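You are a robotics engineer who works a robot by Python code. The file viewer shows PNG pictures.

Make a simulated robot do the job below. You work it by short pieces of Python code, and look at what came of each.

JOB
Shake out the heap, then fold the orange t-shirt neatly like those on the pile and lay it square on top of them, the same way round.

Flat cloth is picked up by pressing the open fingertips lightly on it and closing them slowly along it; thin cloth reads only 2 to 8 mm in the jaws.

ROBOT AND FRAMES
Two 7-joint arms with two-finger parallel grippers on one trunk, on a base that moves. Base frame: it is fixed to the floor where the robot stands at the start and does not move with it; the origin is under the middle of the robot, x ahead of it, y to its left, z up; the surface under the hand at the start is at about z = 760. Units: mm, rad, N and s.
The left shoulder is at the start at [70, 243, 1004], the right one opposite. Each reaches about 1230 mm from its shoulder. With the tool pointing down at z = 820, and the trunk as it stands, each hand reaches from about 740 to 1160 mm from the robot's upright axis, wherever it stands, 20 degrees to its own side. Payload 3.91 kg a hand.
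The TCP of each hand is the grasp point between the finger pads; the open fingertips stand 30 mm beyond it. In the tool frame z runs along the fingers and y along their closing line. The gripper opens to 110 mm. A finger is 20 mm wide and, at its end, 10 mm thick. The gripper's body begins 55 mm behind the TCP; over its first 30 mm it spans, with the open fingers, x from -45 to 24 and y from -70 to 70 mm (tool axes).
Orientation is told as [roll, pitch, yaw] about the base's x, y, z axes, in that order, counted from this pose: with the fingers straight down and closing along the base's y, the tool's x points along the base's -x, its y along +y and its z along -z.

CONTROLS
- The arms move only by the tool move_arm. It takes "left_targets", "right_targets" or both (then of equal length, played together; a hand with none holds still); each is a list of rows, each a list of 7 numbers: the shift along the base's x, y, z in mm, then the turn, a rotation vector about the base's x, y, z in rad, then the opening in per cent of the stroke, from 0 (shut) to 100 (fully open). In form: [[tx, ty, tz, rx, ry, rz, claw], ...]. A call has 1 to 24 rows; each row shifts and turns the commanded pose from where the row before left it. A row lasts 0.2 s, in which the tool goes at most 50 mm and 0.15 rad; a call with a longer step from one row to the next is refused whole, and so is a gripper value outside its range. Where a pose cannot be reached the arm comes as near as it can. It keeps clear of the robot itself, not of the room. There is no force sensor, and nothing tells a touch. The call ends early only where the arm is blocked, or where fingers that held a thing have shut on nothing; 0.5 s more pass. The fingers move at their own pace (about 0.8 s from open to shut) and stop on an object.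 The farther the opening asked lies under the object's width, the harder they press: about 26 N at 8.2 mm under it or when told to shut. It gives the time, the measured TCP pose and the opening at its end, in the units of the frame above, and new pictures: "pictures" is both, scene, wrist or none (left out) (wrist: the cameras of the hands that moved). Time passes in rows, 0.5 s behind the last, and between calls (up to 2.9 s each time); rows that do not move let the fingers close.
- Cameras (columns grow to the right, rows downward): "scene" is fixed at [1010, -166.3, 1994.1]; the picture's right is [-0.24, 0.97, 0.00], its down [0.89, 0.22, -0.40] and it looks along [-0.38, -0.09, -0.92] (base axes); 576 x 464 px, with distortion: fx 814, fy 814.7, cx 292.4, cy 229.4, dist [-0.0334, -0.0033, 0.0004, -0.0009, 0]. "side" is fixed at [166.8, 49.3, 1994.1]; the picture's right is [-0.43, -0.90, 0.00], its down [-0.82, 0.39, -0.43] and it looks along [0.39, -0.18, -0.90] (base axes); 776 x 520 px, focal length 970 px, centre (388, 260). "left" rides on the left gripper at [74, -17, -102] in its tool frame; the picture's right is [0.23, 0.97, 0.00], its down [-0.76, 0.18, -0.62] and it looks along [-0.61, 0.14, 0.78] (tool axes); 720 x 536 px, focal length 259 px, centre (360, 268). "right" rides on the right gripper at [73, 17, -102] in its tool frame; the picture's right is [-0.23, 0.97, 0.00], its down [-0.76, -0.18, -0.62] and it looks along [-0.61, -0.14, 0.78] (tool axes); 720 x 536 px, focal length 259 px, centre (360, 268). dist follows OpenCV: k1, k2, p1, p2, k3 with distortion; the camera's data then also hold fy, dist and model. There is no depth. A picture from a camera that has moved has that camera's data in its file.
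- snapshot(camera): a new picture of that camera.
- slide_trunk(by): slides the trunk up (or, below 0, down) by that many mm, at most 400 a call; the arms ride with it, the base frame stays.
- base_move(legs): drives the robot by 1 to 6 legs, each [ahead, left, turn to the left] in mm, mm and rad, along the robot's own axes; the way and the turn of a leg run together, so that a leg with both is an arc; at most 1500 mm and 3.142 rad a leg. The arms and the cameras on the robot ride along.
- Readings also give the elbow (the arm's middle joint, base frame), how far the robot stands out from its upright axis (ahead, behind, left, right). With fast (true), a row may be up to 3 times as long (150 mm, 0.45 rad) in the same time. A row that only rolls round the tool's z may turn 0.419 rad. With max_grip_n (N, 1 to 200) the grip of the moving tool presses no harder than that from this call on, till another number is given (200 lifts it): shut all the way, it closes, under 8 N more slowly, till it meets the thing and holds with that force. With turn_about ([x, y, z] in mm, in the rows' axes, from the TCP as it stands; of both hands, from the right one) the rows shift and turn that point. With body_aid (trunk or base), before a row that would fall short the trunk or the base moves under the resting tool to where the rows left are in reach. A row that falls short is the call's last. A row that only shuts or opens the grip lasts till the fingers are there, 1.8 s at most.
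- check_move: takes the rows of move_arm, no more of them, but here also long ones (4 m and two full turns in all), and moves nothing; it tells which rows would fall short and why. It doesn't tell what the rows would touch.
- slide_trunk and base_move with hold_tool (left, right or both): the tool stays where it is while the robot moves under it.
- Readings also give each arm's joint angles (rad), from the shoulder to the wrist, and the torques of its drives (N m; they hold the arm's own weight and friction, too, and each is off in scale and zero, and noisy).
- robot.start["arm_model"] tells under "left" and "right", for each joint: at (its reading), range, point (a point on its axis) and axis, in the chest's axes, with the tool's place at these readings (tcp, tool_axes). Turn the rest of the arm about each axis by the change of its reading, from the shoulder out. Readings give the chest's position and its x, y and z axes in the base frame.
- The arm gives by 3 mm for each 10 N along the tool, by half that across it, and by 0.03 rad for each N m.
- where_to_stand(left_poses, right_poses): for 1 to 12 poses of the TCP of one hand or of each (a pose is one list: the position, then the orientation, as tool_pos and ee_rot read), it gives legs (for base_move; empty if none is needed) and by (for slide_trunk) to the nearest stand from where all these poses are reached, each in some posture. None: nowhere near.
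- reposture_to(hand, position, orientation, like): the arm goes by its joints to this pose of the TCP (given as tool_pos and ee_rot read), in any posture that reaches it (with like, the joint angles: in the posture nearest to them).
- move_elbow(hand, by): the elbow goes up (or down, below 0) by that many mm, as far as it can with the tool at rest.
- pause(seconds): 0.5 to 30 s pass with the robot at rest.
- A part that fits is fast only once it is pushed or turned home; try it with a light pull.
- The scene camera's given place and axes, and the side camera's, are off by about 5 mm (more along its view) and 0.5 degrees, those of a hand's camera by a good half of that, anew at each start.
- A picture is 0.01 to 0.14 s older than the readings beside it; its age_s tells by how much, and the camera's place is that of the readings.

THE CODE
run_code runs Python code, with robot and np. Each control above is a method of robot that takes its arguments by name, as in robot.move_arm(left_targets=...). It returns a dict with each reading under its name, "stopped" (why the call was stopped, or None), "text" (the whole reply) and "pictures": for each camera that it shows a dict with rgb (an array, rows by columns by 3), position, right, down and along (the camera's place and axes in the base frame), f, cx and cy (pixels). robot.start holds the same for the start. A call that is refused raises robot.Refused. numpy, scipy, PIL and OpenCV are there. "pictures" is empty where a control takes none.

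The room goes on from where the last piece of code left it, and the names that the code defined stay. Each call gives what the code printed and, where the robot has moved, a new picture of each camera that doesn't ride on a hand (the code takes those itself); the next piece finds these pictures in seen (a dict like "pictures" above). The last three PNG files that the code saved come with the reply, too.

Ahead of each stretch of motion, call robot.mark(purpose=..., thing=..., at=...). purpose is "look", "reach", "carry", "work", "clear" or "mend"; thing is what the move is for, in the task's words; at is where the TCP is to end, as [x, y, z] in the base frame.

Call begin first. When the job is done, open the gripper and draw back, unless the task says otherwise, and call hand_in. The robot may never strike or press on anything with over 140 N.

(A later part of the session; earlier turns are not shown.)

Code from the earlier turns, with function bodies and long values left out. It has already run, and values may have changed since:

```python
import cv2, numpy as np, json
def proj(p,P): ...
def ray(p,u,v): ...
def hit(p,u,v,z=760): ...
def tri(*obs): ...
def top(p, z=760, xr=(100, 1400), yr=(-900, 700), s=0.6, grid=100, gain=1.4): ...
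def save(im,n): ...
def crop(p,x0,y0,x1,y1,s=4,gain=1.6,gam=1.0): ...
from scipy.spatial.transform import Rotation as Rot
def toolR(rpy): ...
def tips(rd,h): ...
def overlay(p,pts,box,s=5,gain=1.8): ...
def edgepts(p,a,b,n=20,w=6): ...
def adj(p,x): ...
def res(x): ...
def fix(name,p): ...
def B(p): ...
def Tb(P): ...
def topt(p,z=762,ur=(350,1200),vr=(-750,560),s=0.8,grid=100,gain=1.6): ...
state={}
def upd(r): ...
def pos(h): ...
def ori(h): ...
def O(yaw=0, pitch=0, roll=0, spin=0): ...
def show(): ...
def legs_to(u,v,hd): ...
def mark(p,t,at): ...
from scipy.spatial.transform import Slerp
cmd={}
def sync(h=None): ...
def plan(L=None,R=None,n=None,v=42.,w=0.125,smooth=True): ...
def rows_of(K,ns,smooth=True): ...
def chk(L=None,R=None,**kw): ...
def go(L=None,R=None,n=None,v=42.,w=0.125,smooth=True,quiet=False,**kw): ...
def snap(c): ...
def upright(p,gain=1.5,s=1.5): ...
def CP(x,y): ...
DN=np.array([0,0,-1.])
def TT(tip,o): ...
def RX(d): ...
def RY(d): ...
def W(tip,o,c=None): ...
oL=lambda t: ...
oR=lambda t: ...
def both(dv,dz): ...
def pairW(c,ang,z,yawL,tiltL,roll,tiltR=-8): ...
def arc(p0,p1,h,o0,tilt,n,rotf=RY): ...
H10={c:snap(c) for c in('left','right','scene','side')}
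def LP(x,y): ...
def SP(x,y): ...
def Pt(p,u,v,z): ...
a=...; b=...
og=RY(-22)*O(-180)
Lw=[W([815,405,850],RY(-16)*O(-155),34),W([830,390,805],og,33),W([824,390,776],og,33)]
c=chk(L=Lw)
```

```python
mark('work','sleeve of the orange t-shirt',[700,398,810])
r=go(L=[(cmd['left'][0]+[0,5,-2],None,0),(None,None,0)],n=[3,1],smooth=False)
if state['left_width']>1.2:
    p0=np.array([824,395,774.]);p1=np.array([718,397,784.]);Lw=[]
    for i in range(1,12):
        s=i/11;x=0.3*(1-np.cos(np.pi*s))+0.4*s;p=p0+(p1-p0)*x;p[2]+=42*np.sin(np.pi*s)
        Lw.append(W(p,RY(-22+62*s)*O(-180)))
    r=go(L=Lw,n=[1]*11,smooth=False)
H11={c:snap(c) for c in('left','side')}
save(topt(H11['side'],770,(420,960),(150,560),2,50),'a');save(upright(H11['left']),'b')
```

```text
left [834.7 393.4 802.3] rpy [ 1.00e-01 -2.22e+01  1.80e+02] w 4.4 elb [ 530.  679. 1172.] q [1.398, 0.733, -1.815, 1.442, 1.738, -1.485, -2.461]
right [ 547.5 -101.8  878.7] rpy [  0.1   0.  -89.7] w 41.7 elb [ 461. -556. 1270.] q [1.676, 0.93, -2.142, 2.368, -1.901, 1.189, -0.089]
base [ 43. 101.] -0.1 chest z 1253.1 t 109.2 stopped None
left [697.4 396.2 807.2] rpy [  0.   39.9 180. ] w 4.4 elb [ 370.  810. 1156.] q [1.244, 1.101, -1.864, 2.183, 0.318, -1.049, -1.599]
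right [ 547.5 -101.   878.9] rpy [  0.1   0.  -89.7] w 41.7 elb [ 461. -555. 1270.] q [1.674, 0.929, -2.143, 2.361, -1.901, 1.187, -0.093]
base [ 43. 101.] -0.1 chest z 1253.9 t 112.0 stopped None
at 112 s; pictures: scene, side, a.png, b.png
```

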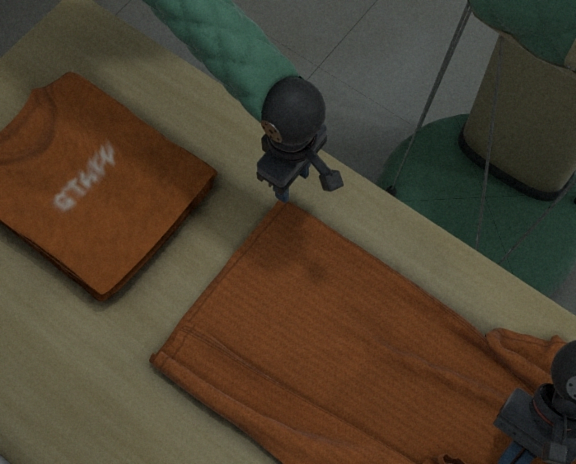

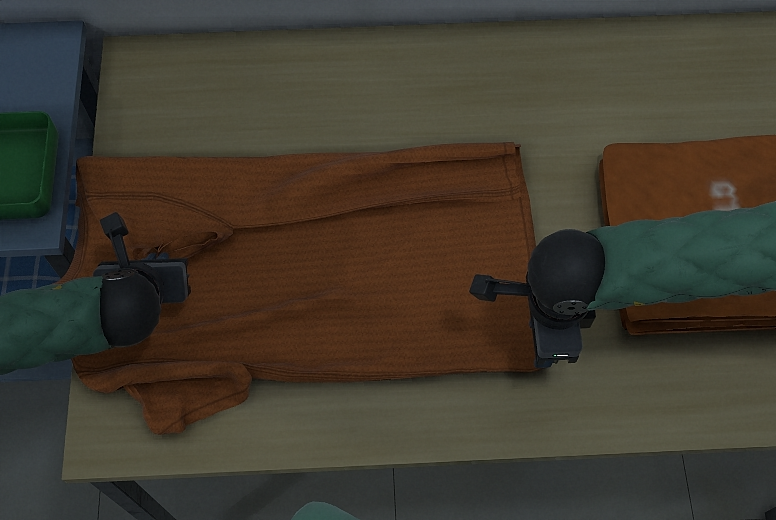

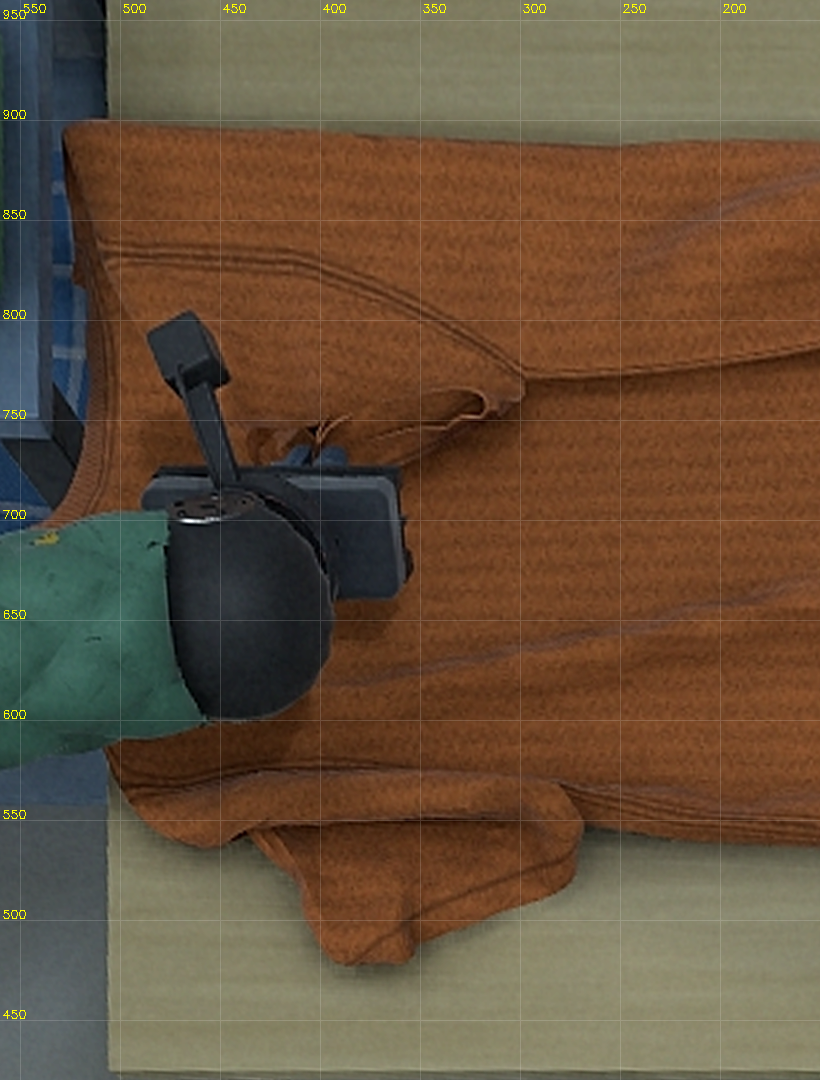

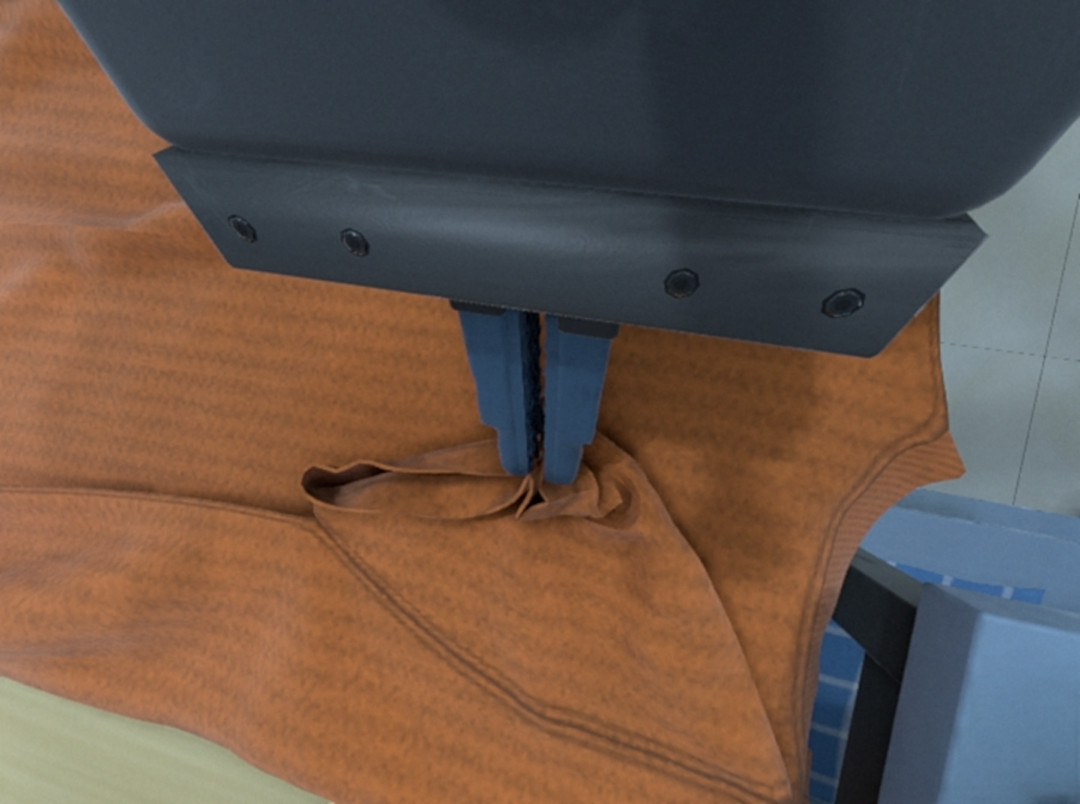

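```python
H11={c:snap(c) for c in('left','side','scene','right')}
save(topt(H11['side'],768,(480,960),(-180,560),1.6,50,2.0),'a');save(topt(H11['scene'],768,(480,960),(-180,560),1.6,50,2.0),'b')
```

```text
at 112 s; pictures: a.png, b.png
```

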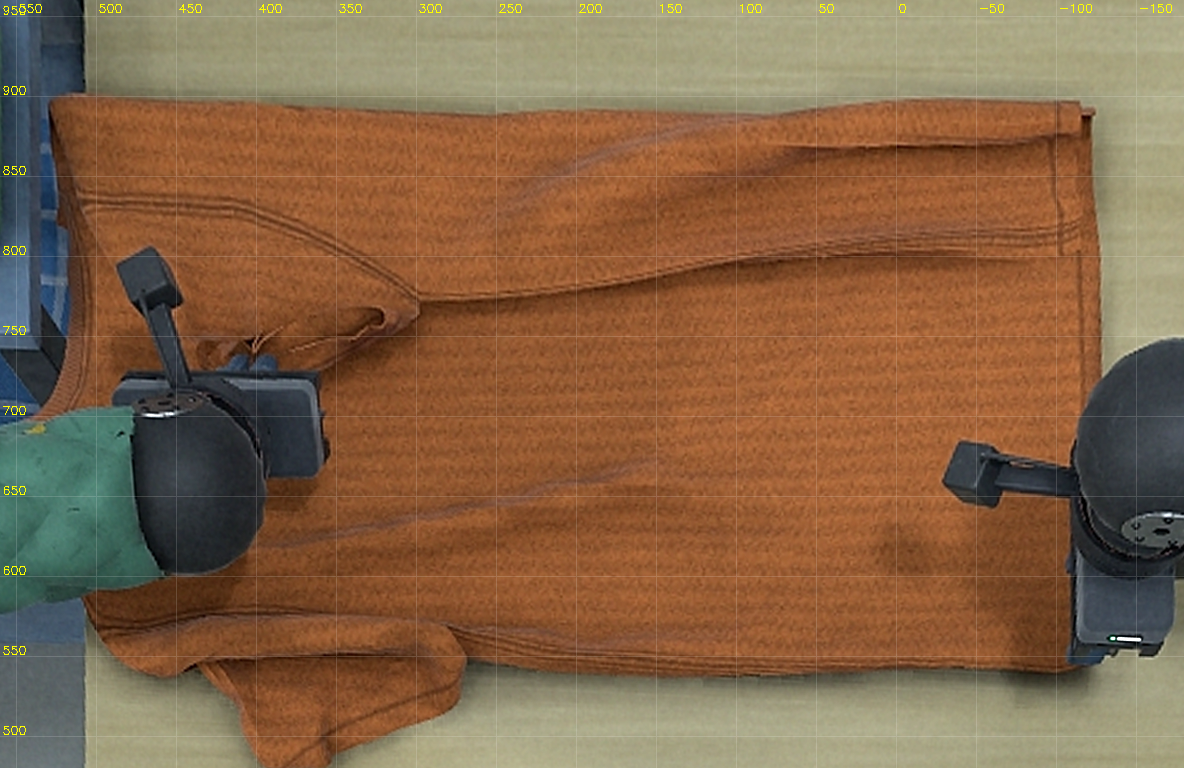

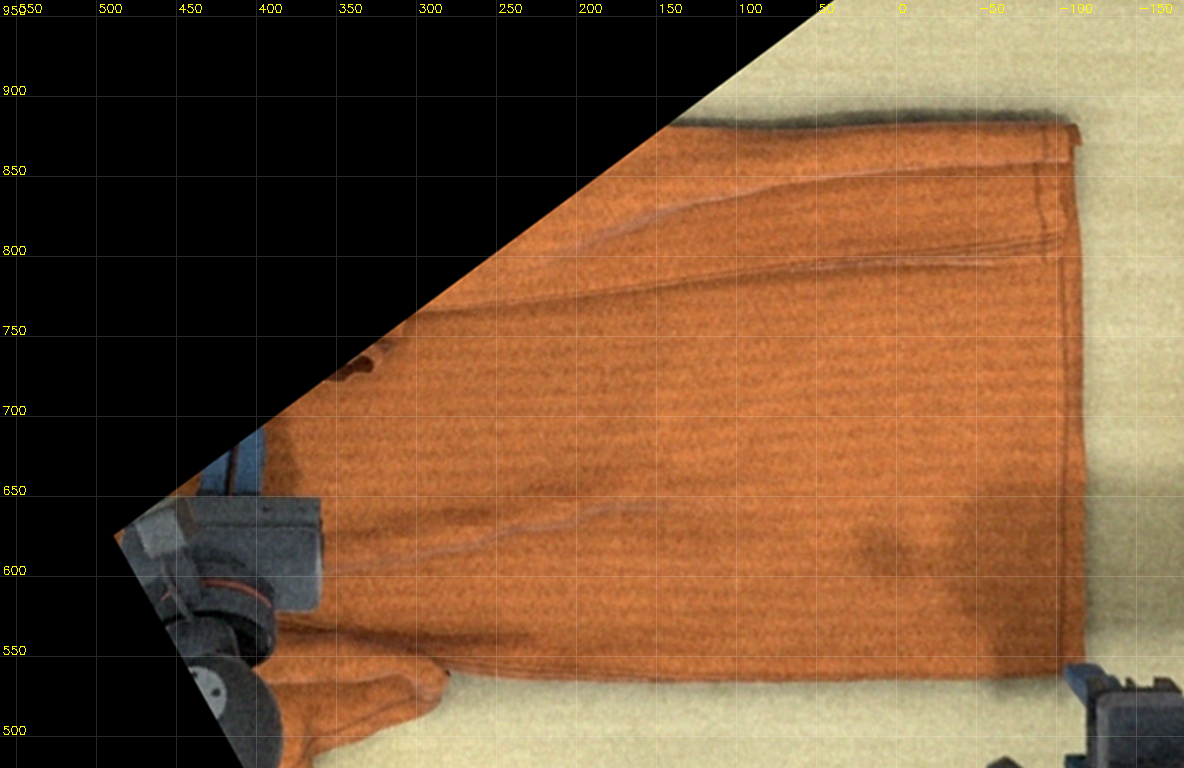

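```python
mark('mend','orange t-shirt',[812,-88,795])
r=go(R=[([770,-90,865],None,38),([812,-86,825],None,38)],n=[6,2])
pr=snap('right');save(upright(pr),'a');save(topt(pr,768,(720,930),(-160,0),4,25),'b')
```

```text
left [697.5 396.3 807.8] rpy [  0.   39.9 180. ] w 4.4 elb [ 372.  810. 1161.] q [1.258, 1.1, -1.885, 2.183, 0.312, -1.049, -1.587]
right [810.8 -87.1 824.2] rpy [  0.1   0.  -89.7] w 41.7 elb [ 552. -458. 1248.] q [1.588, 0.688, -2.051, 1.735, -1.649, 1.101, -0.511]
base [ 43. 101.] -0.1 chest z 1256.4 t 114.5 stopped None
at 115 s; pictures: scene, side, a.png, b.png
```

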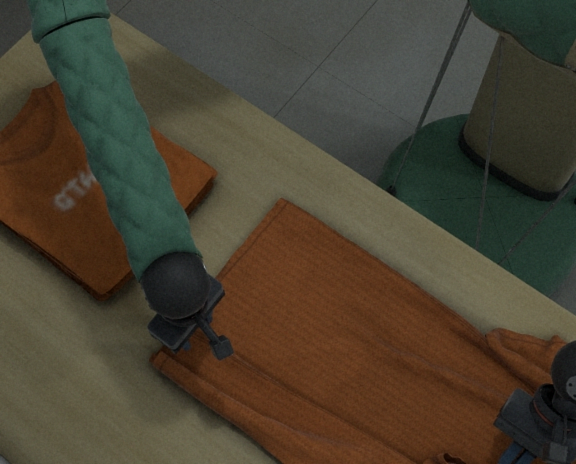

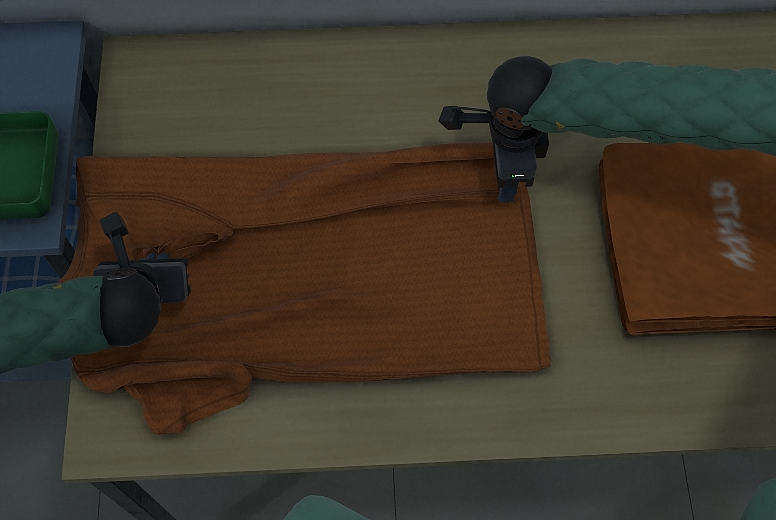

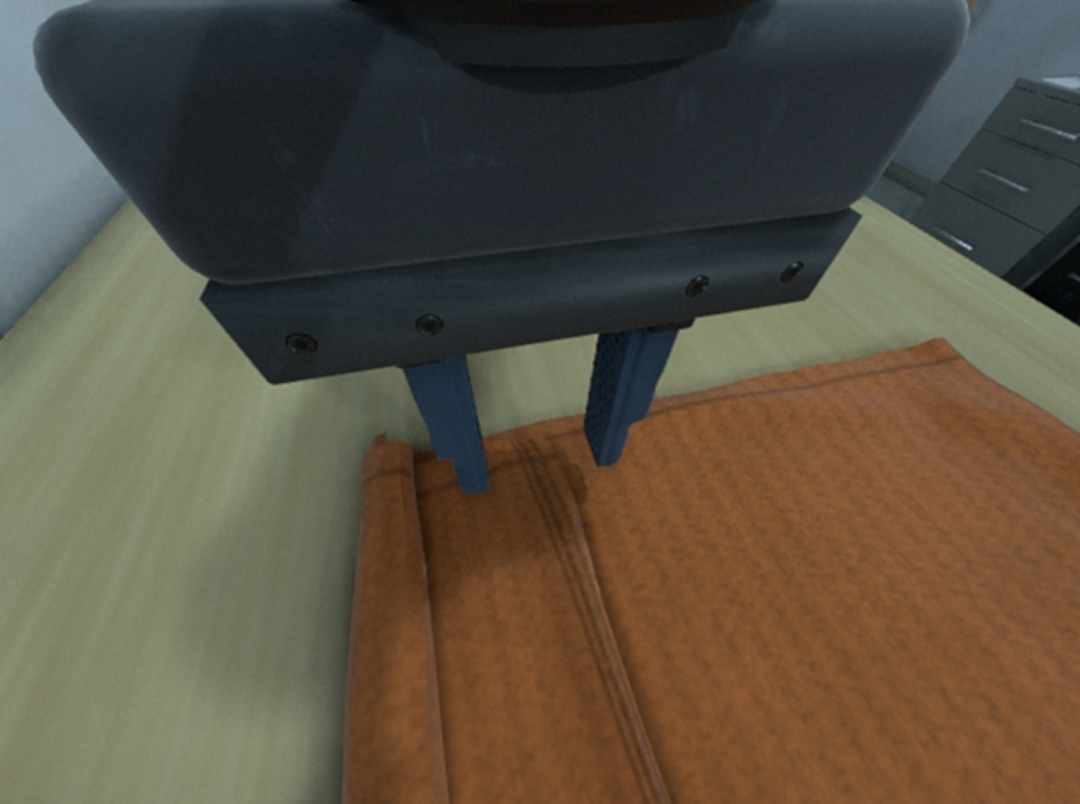

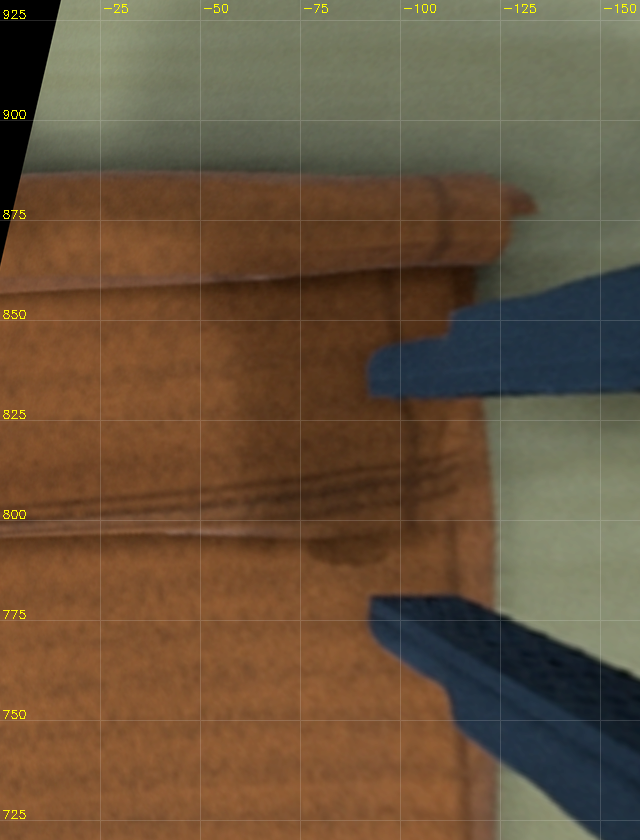

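```python
r=go(R=[([811,-86,795.8],None,38)],n=[2])
r=go(R=[([797,-86,795.8],None,0),(None,None,0)],n=[5,1],smooth=False)
pr=snap('right');save(crop(pr,200,130,520,330,4,2.0)[::-1,::-1].copy(),'a')
```

```text
left [697.9 396.3 807.7] rpy [  0.   39.9 180. ] w 4.4 elb [ 372.  810. 1161.] q [1.258, 1.1, -1.885, 2.183, 0.312, -1.049, -1.587]
right [810.  -86.6 795.1] rpy [  0.2  -0.1 -89.7] w 41.7 elb [ 555. -453. 1231.] q [1.55, 0.674, -2.056, 1.709, -1.676, 1.073, -0.508]
base [ 43. 101.] -0.1 chest z 1256.5 t 115.4 stopped None
left [698.  396.4 807.5] rpy [  0.   39.9 180. ] w 4.4 elb [ 372.  810. 1161.] q [1.258, 1.098, -1.885, 2.183, 0.314, -1.047, -1.587]
right [796.  -86.5 795.3] rpy [  0.    0.  -89.7] w 4.9 elb [ 550. -459. 1231.] q [1.55, 0.688, -2.059, 1.744, -1.689, 1.075, -0.485]
base [ 43. 101.] -0.1 chest z 1256.4 t 117.0 stopped None
at 117 s; pictures: scene, side, a.png
```

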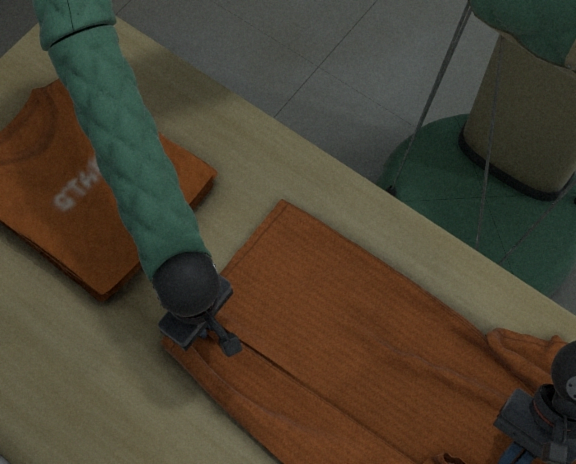

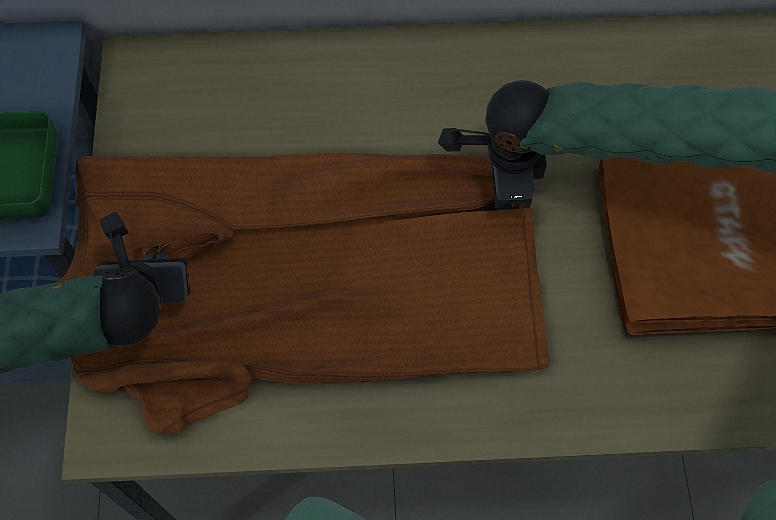

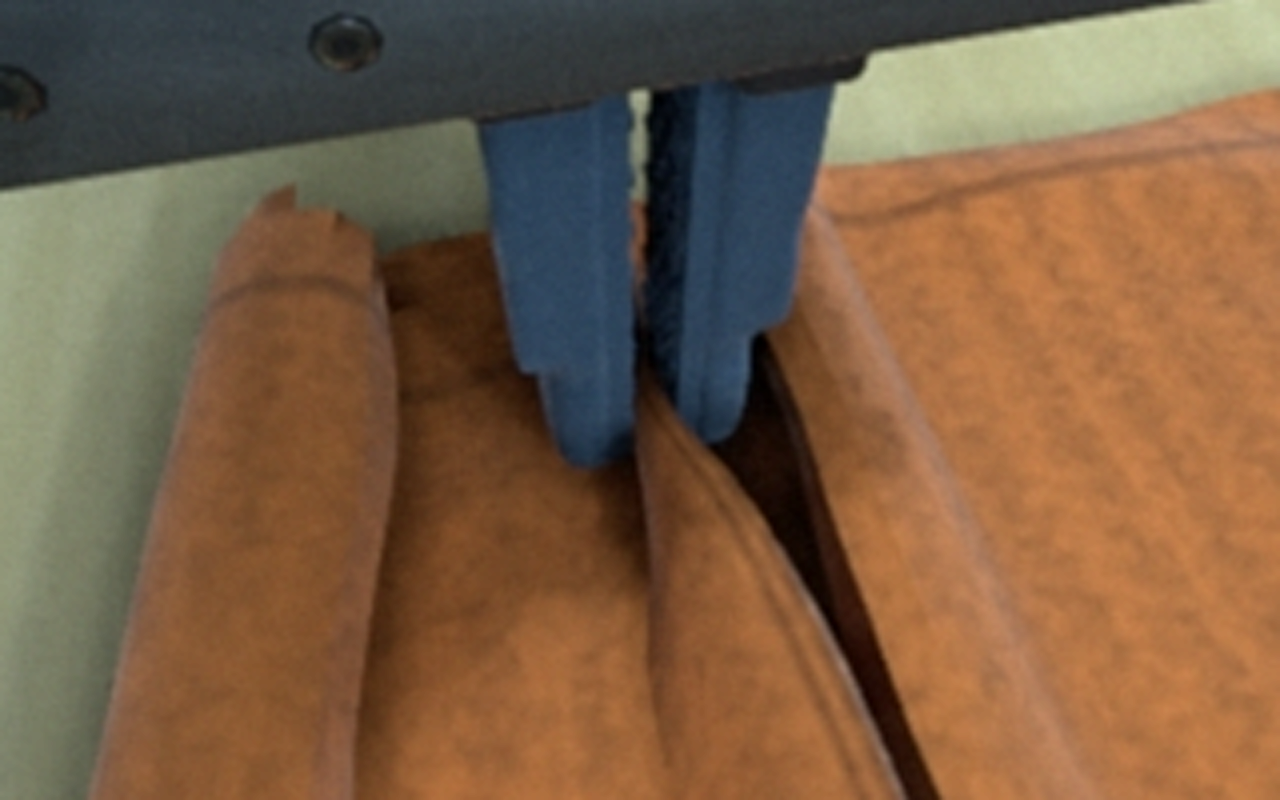

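```python
def arc2(p0,p1,h,o0,o1,n):
    out=[];p0=np.array(p0,float);p1=np.array(p1,float);sl=Slerp([0,1],Rot.concatenate([o0,o1]))
    for i in range(1,n+1):
        s=i/n;a=np.pi*s;x=0.3*(1-np.cos(a))+0.4*s
        p=p0+(p1-p0)*x;p[2]+=h*np.sin(a);out.append(W(p,sl(min(x,1.))))
    return out
def tip(h): return cmd[h][0]+30*cmd[h][1].apply(DN)
Lw=arc2(tip('left'),[1035,378,825],95,cmd['left'][1],RY(25)*O(-180),14)
Rw=arc2(tip('right'),[976,-94,780],58,cmd['right'][1],O(-90),14)
c=chk(L=Lw,R=Rw,n=[1]*14)
if 'every row' in c['text']:
    mark('mend','orange t-shirt',Lw[-1][0])
    r=go(L=Lw,R=Rw,n=[1]*14,smooth=False)
H12={c:snap(c) for c in('left','side','scene','right')}
save(topt(H12['side'],766,(480,1130),(-180,560),1.5,50,2.0),'a');save(upright(H12['left']),'b');save(upright(H12['right']),'c')
```

```text
check 14 [1, 1, 1, 1, 1, 1, 1, 1, 1, 1, 1, 1, 1, 1] every row is in reach
left [1021.4  377.6  853.1] rpy [-1.000e-01  2.510e+01  1.797e+02] w 4.4 elb [ 547.  662. 1190.] q [1.442, 0.693, -1.784, 1.393, 1.162, -0.946, -2.264]
right [974.4 -95.7 808.9] rpy [  0.    0.1 -89.7] w 4.9 elb [ 599. -376. 1211.] q [1.513, 0.511, -1.969, 1.255, -1.491, 1.14, -0.838]
base [ 43. 101.] -0.1 chest z 1253.3 t 120.5 stopped None
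at 121 s; pictures: scene, side, a.png, b.png, c.png
```

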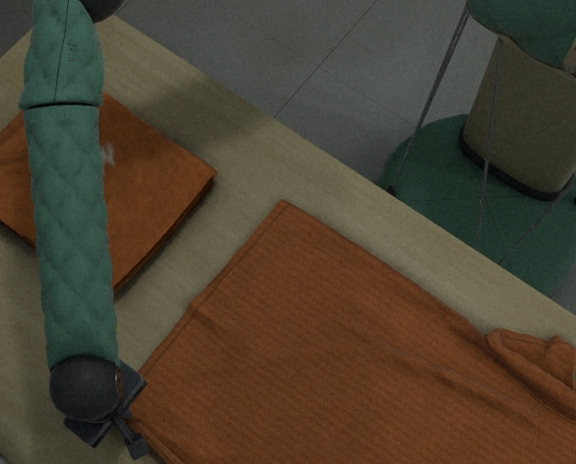

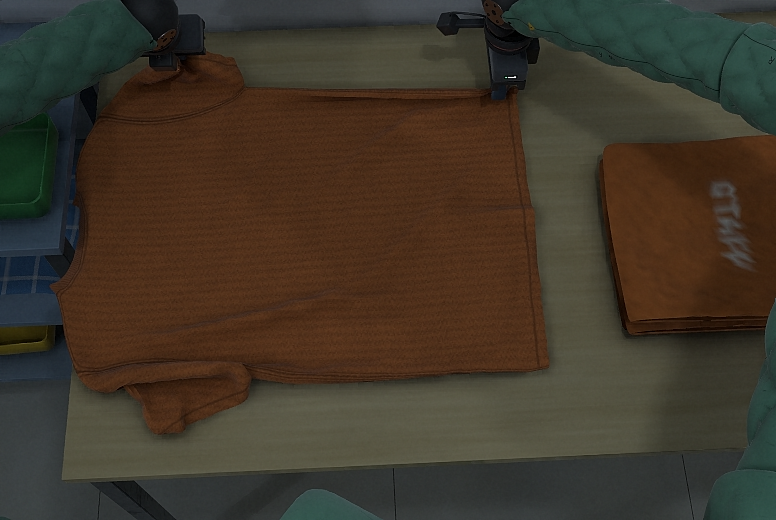

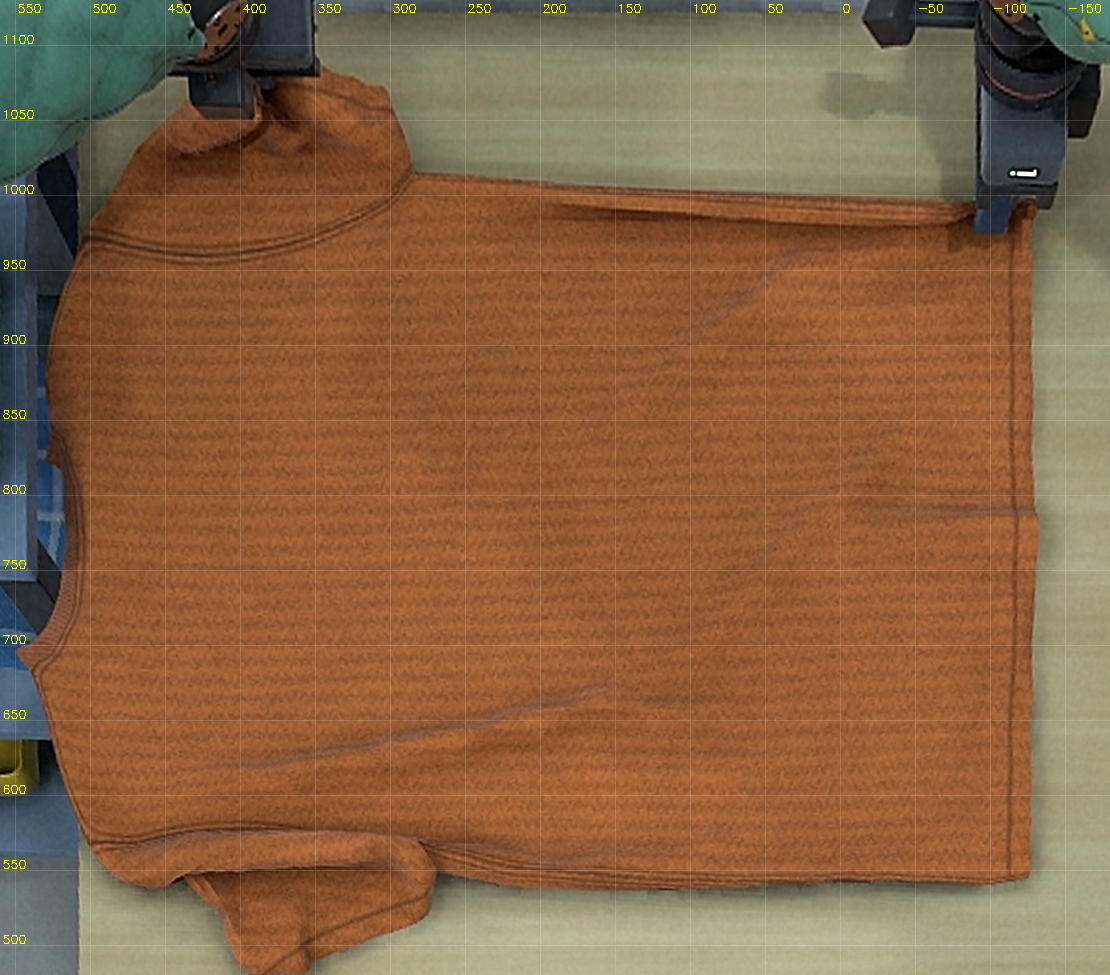

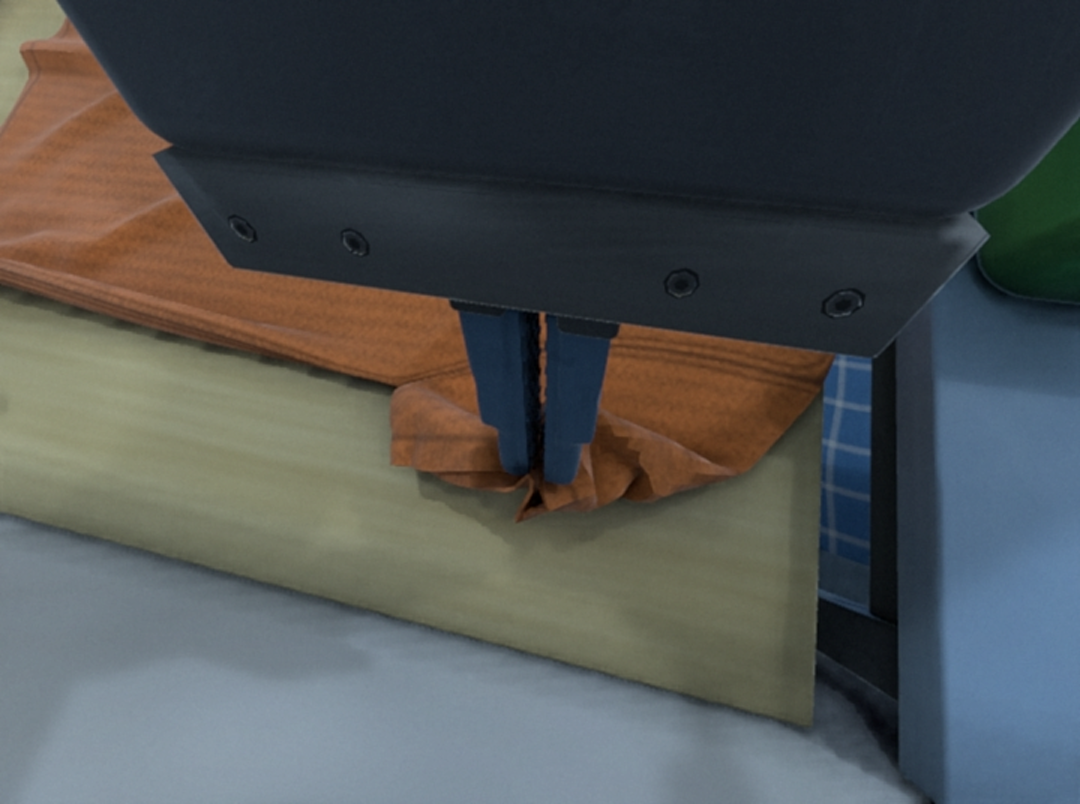

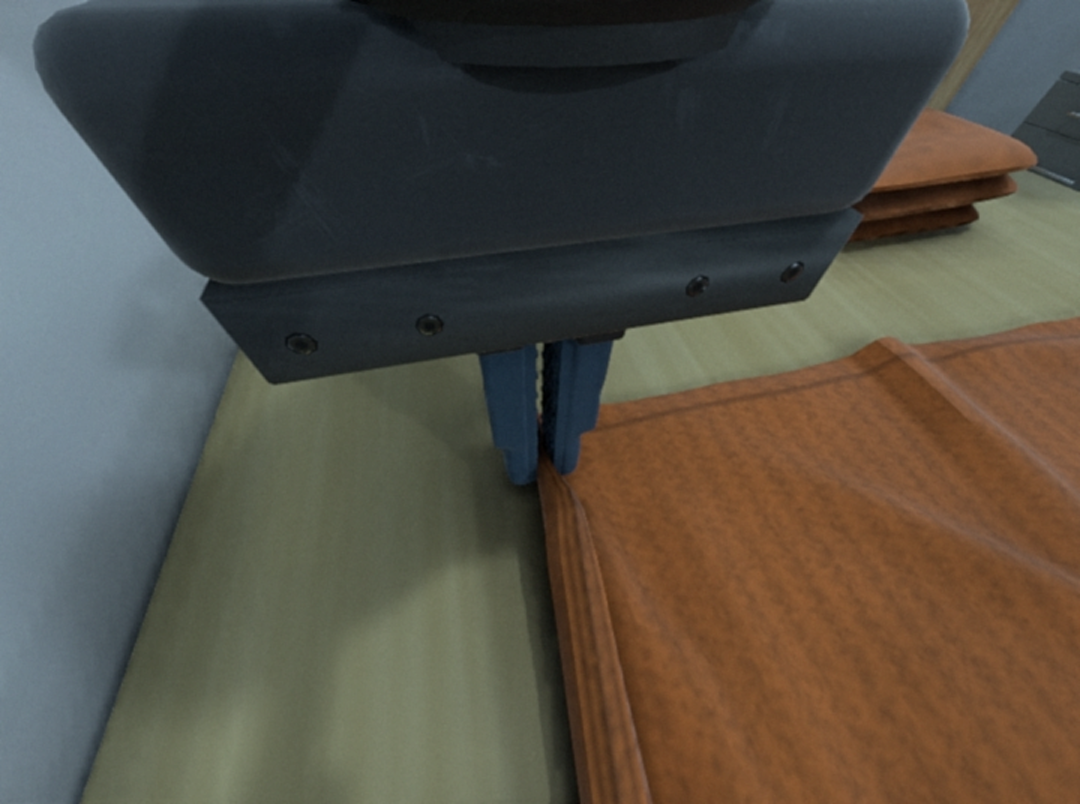

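```python
Lw=[W([1038,378,825],cmd['left'][1])]*2+arc2([1038,378,825],[748,378,790],85,cmd['left'][1],RY(55)*O(-180),15)
Rw=[W([982,-95,777],O(-90)),W([987,-96,777],O(-90))]+arc2([987,-96,777],[823,-100,781],50,O(-90),RY(30)*O(-90),15)
c=chk(L=Lw,R=Rw,n=[1]*17)
if 'every row' in c['text']:
    mark('work','orange t-shirt',Lw[-1][0])
    r=go(L=Lw,R=Rw,n=[1]*17,smooth=False)
H13={c:snap(c) for c in('left','side','scene','right')}
save(topt(H13['side'],770,(480,1000),(-180,560),1.5,50,2.0),'a');save(upright(H13['left']),'b');save(upright(H13['right']),'c')
```

```text
check 17 [1, 1, 1, 1, 1, 1, 1, 1, 1, 1, 1, 1, 1, 1, 1, 1, 1] every row is in reach
left [722.5 377.3 808.1] rpy [-1.000e-01  5.500e+01  1.798e+02] w 4.4 elb [ 381.  797. 1127.] q [1.164, 1.056, -1.845, 2.159, -0.051, -1.093, -1.417]
right [ 806.9 -100.9  806.1] rpy [ 29.7  -0.1 -89.8] w 4.5 elb [ 520. -496. 1225.] q [1.545, 0.775, -2.1, 1.929, -2.412, 0.965, -0.028]
base [ 43. 101.] -0.1 chest z 1253.8 t 124.9 stopped None
at 125 s; pictures: scene, side, a.png, b.png, c.png
```

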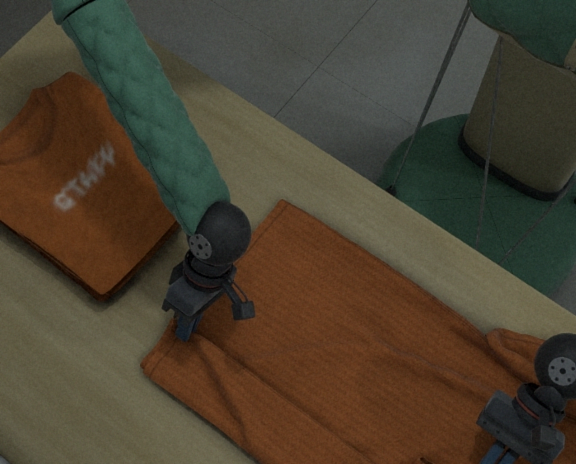

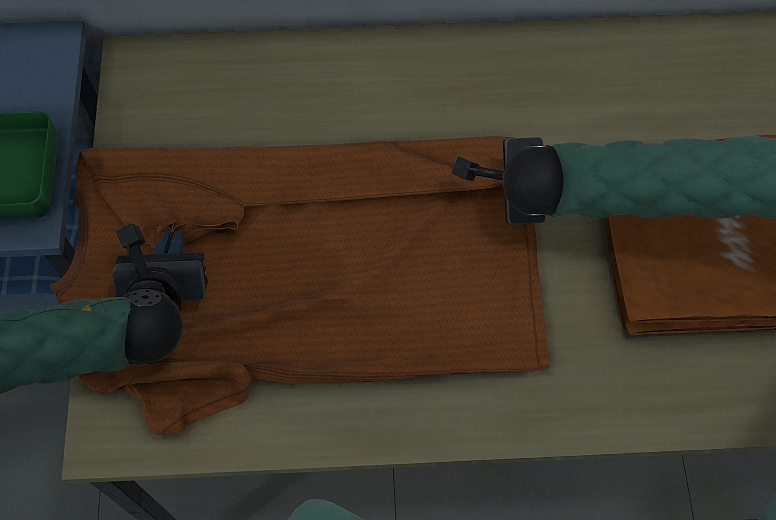

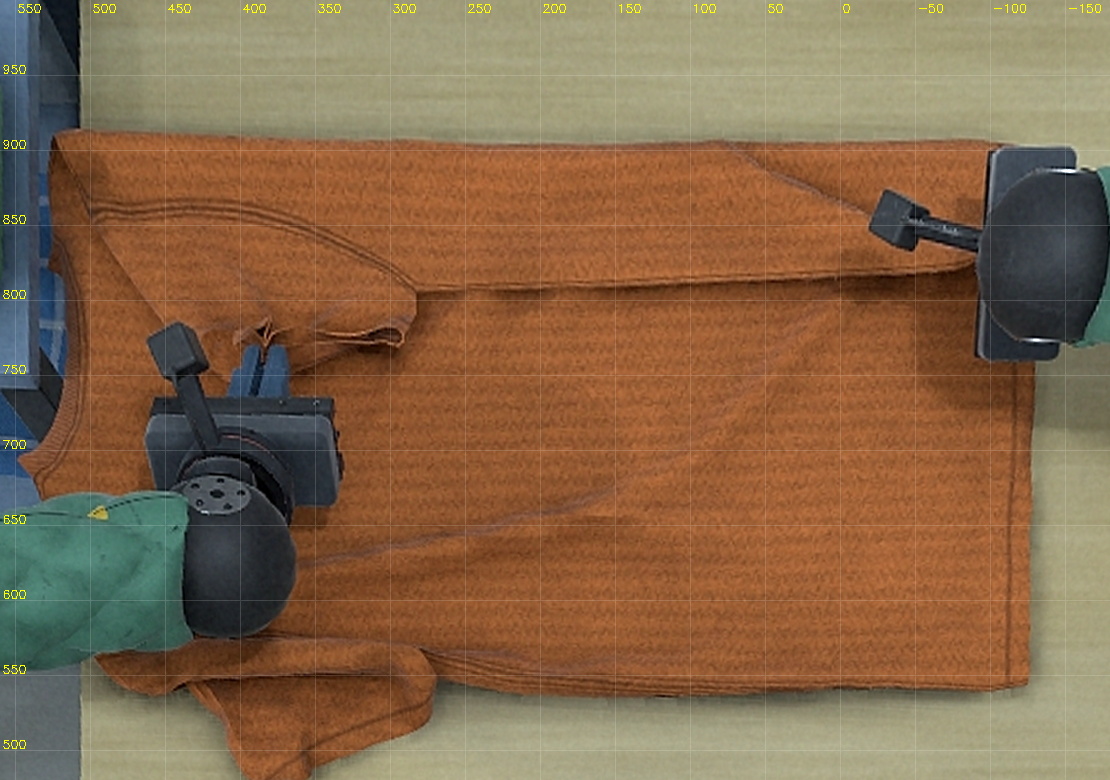

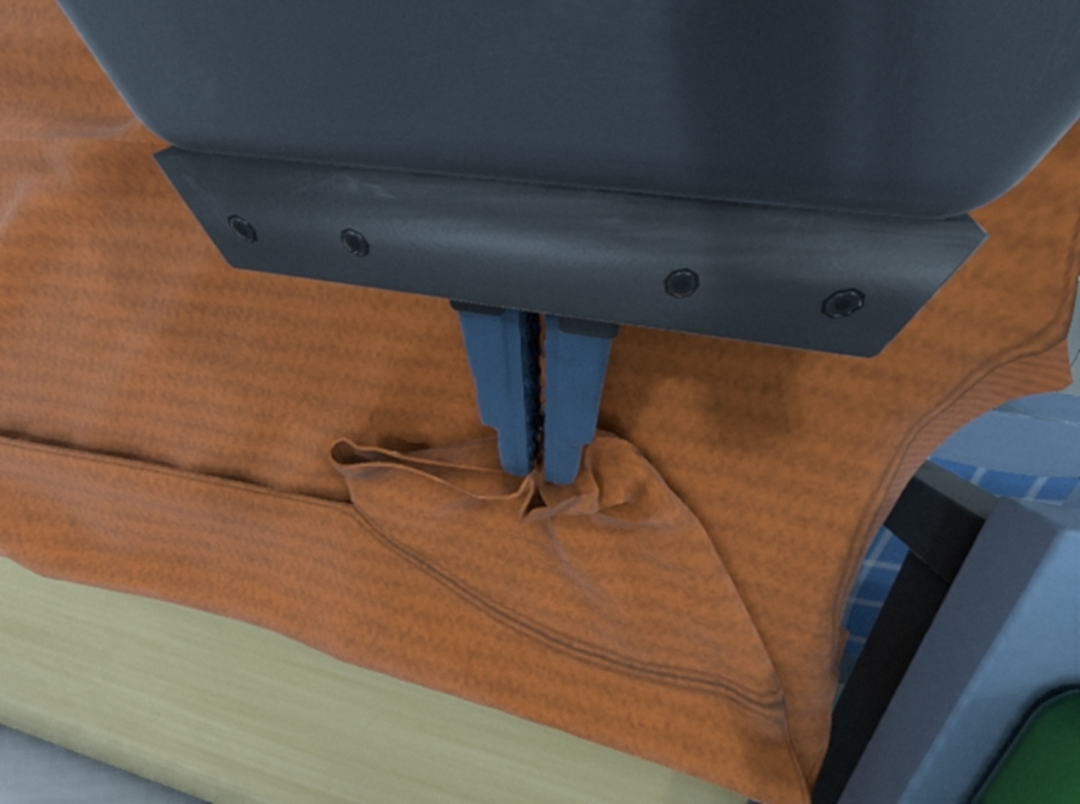

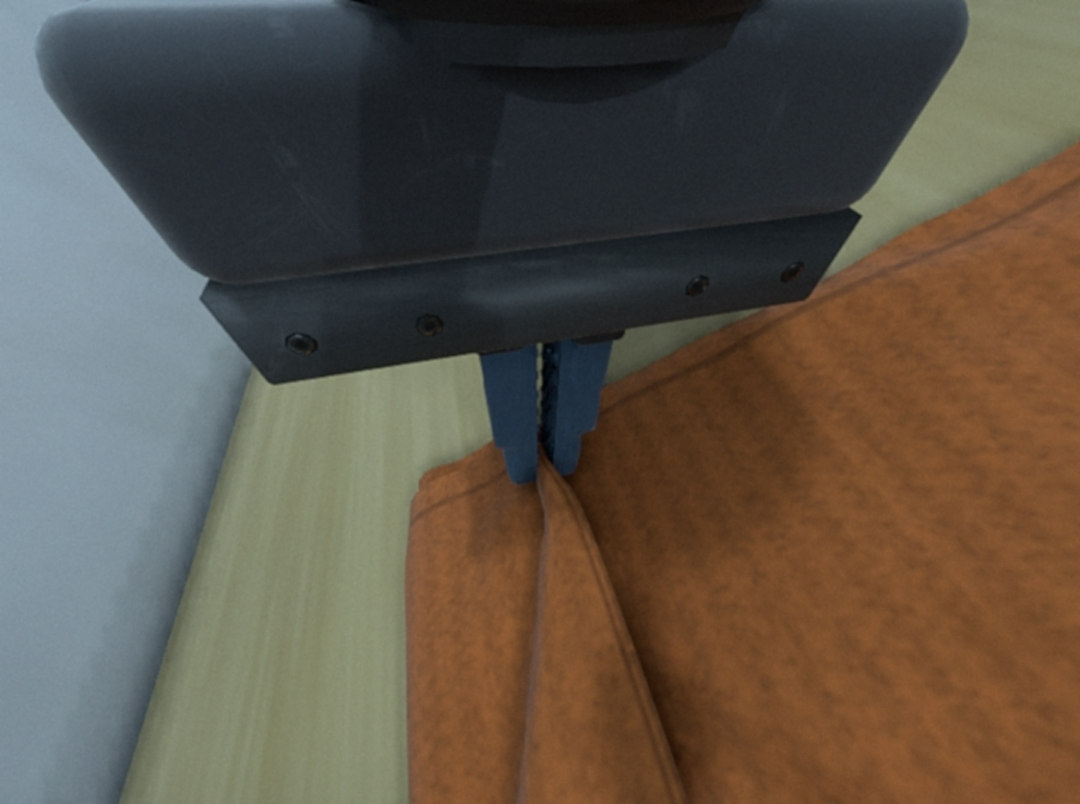

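```python
l=cmd['left'][0].copy();q=cmd['right'][0].copy()
mark('clear','orange t-shirt',l+[-35,0,25])
r=go(L=[(l+[-3,0,0],None,30),(l+[-35,0,20],None,36)],R=[(q+[-2,0,0],None,24),(q+[-22,0,22],None,30)],n=[2,2],smooth=False,quiet=True)
Lw=[([600,385,875],Slerp([0,1],Rot.concatenate([cmd['left'][1],O(-90)]))(0.5),40),([495,385,870],O(-90),40)]
Rw=[([670,-98,870],RY(14)*O(-90),38),([548,-95,850],O(-90),38)]
c=chk(L=Lw,R=Rw)
if 'every row' in c['text']:
    mark('reach','orange t-shirt',[495,385,870])
    r=go(L=Lw,R=Rw)
H14={c:snap(c) for c in('left','side','scene','right')}
save(topt(H14['side'],770,(420,1000),(-180,560),1.5,50,2.0),'a');save(upright(H14['left']),'b')
save(np.hstack([topt(H14['left'],772,(420,640),(240,460),3,25),topt(H14['right'],765,(420,640),(-170,0),3,25)]),'c')
```

```text
check 16 [8, 8] every row is in reach
left [494.9 384.8 871.2] rpy [ -0.1  -0.  -90.3] w 42.5 elb [ 300.  841. 1147.] q [1.044, 1.227, -1.503, 2.454, 1.119, -1.438, -0.325]
right [547.5 -95.8 848.9] rpy [ -0.2   0.  -89.8] w 42.4 elb [ 473. -546. 1255.] q [1.63, 0.901, -2.161, 2.332, -1.944, 1.157, -0.075]
base [ 43. 101.] -0.1 chest z 1253.7 t 130.9 stopped None
at 131 s; pictures: scene, side, a.png, b.png, c.png
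```

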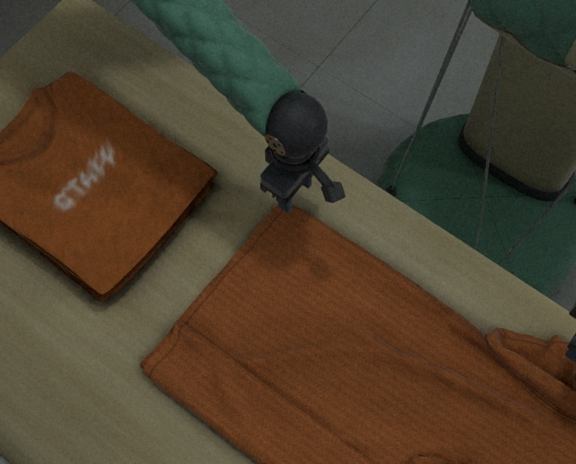

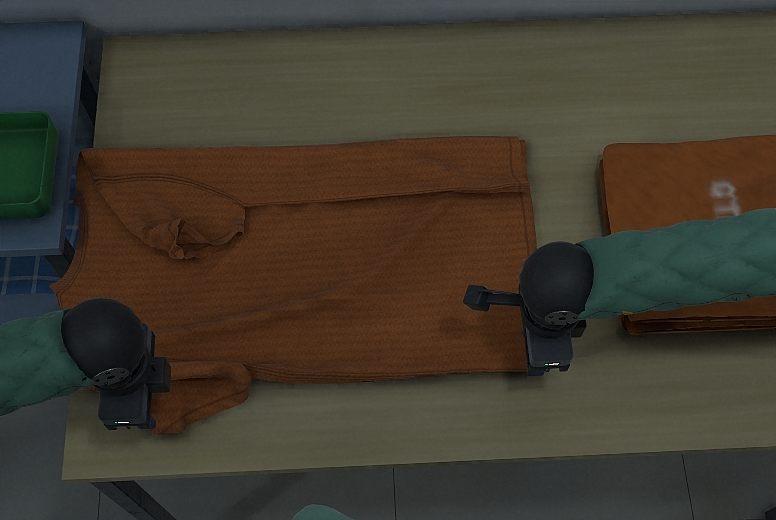

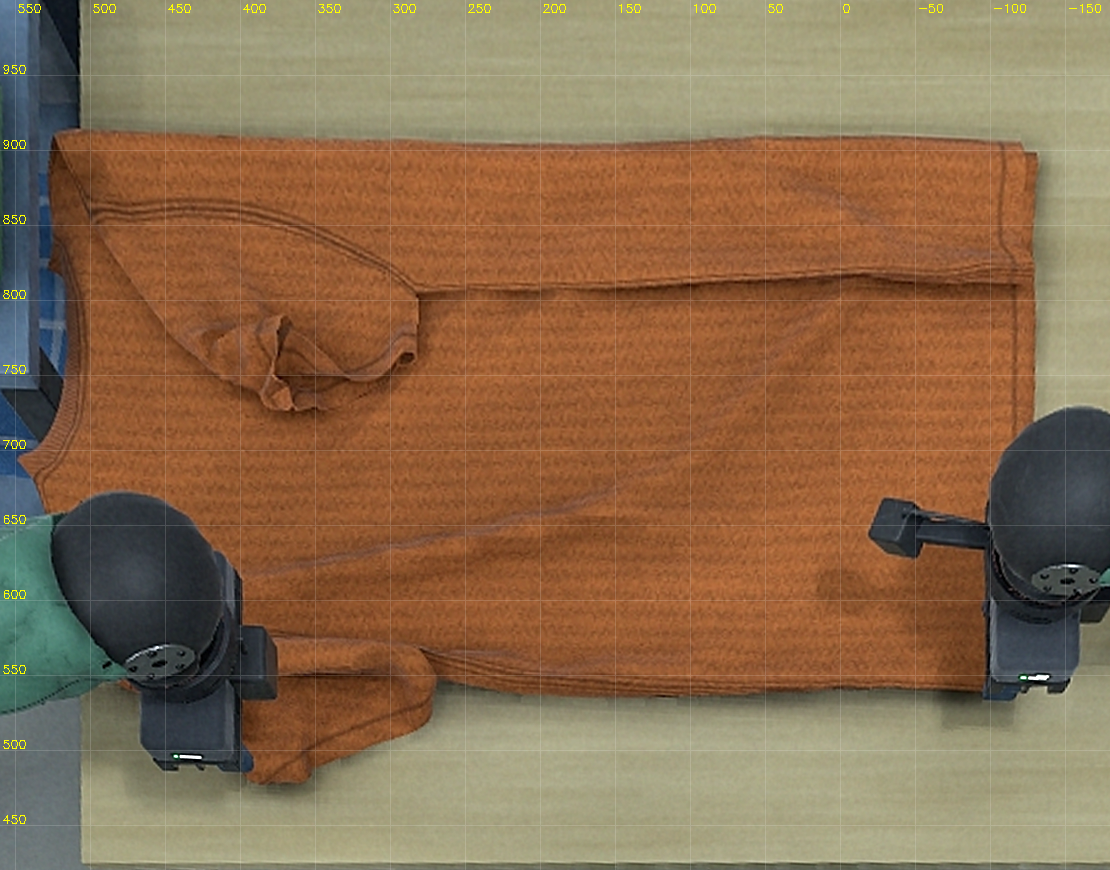

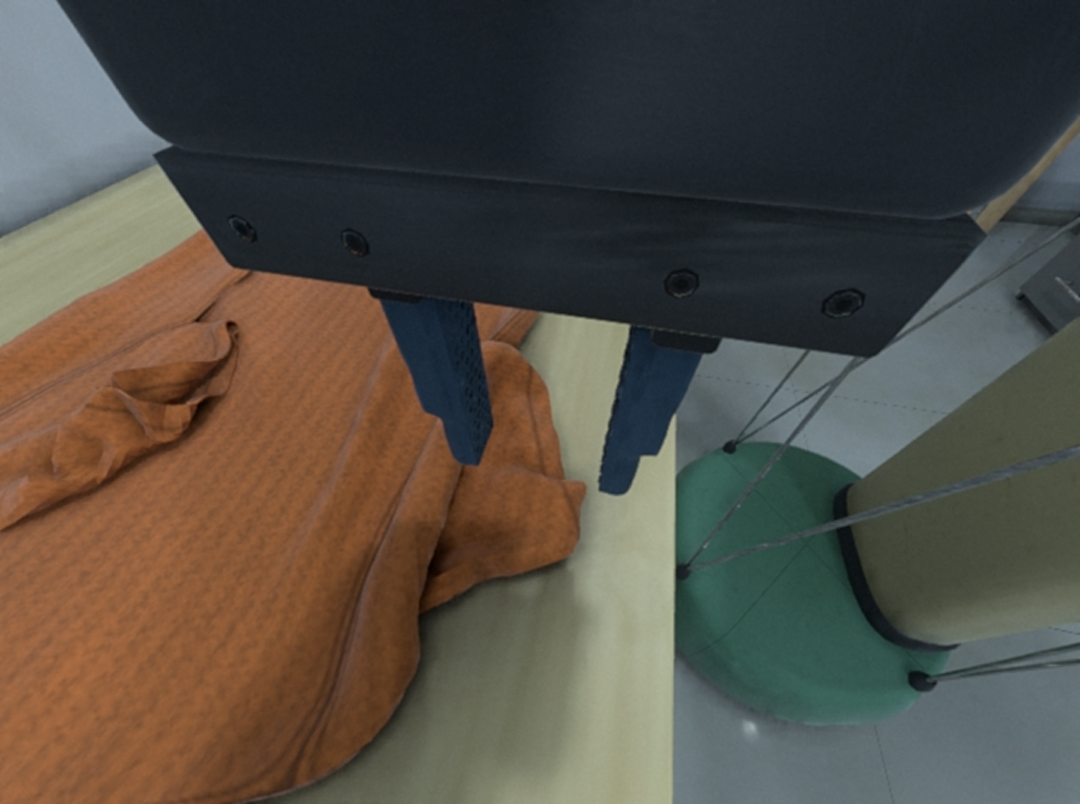

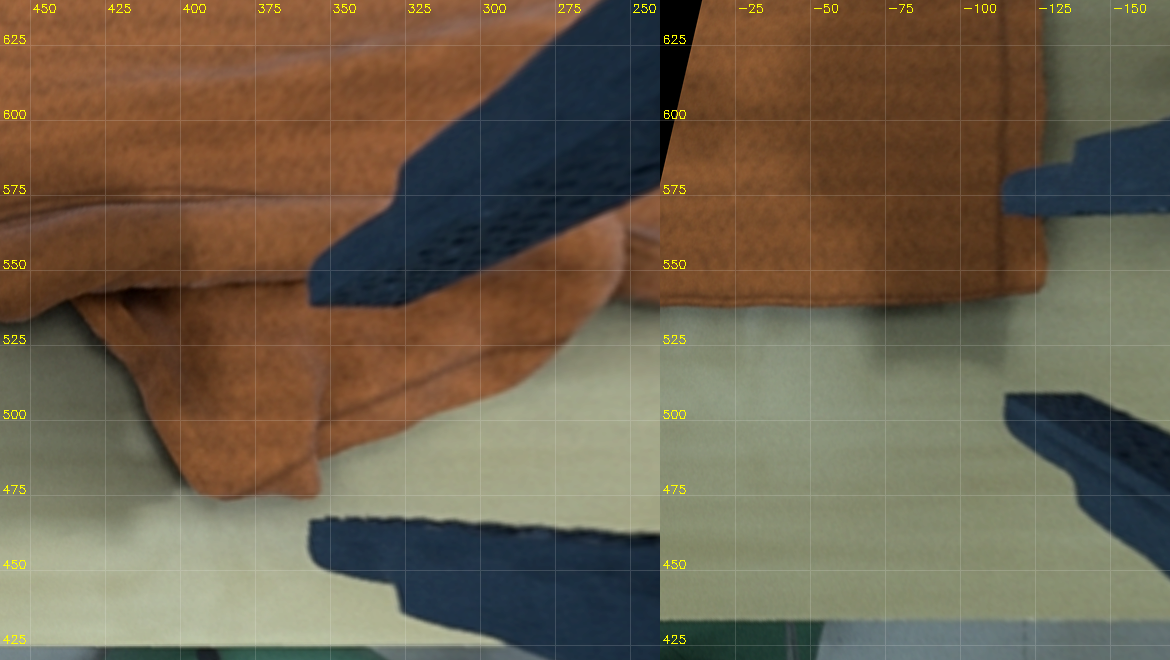

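```python
save(crop(H14['side'],125,190,265,275,8,3.0),'a');save(crop(H14['left'],545,170,720,340,6,2.0)[::-1,::-1].copy(),'b')
```

```text
at 131 s; pictures: a.png, b.png
```

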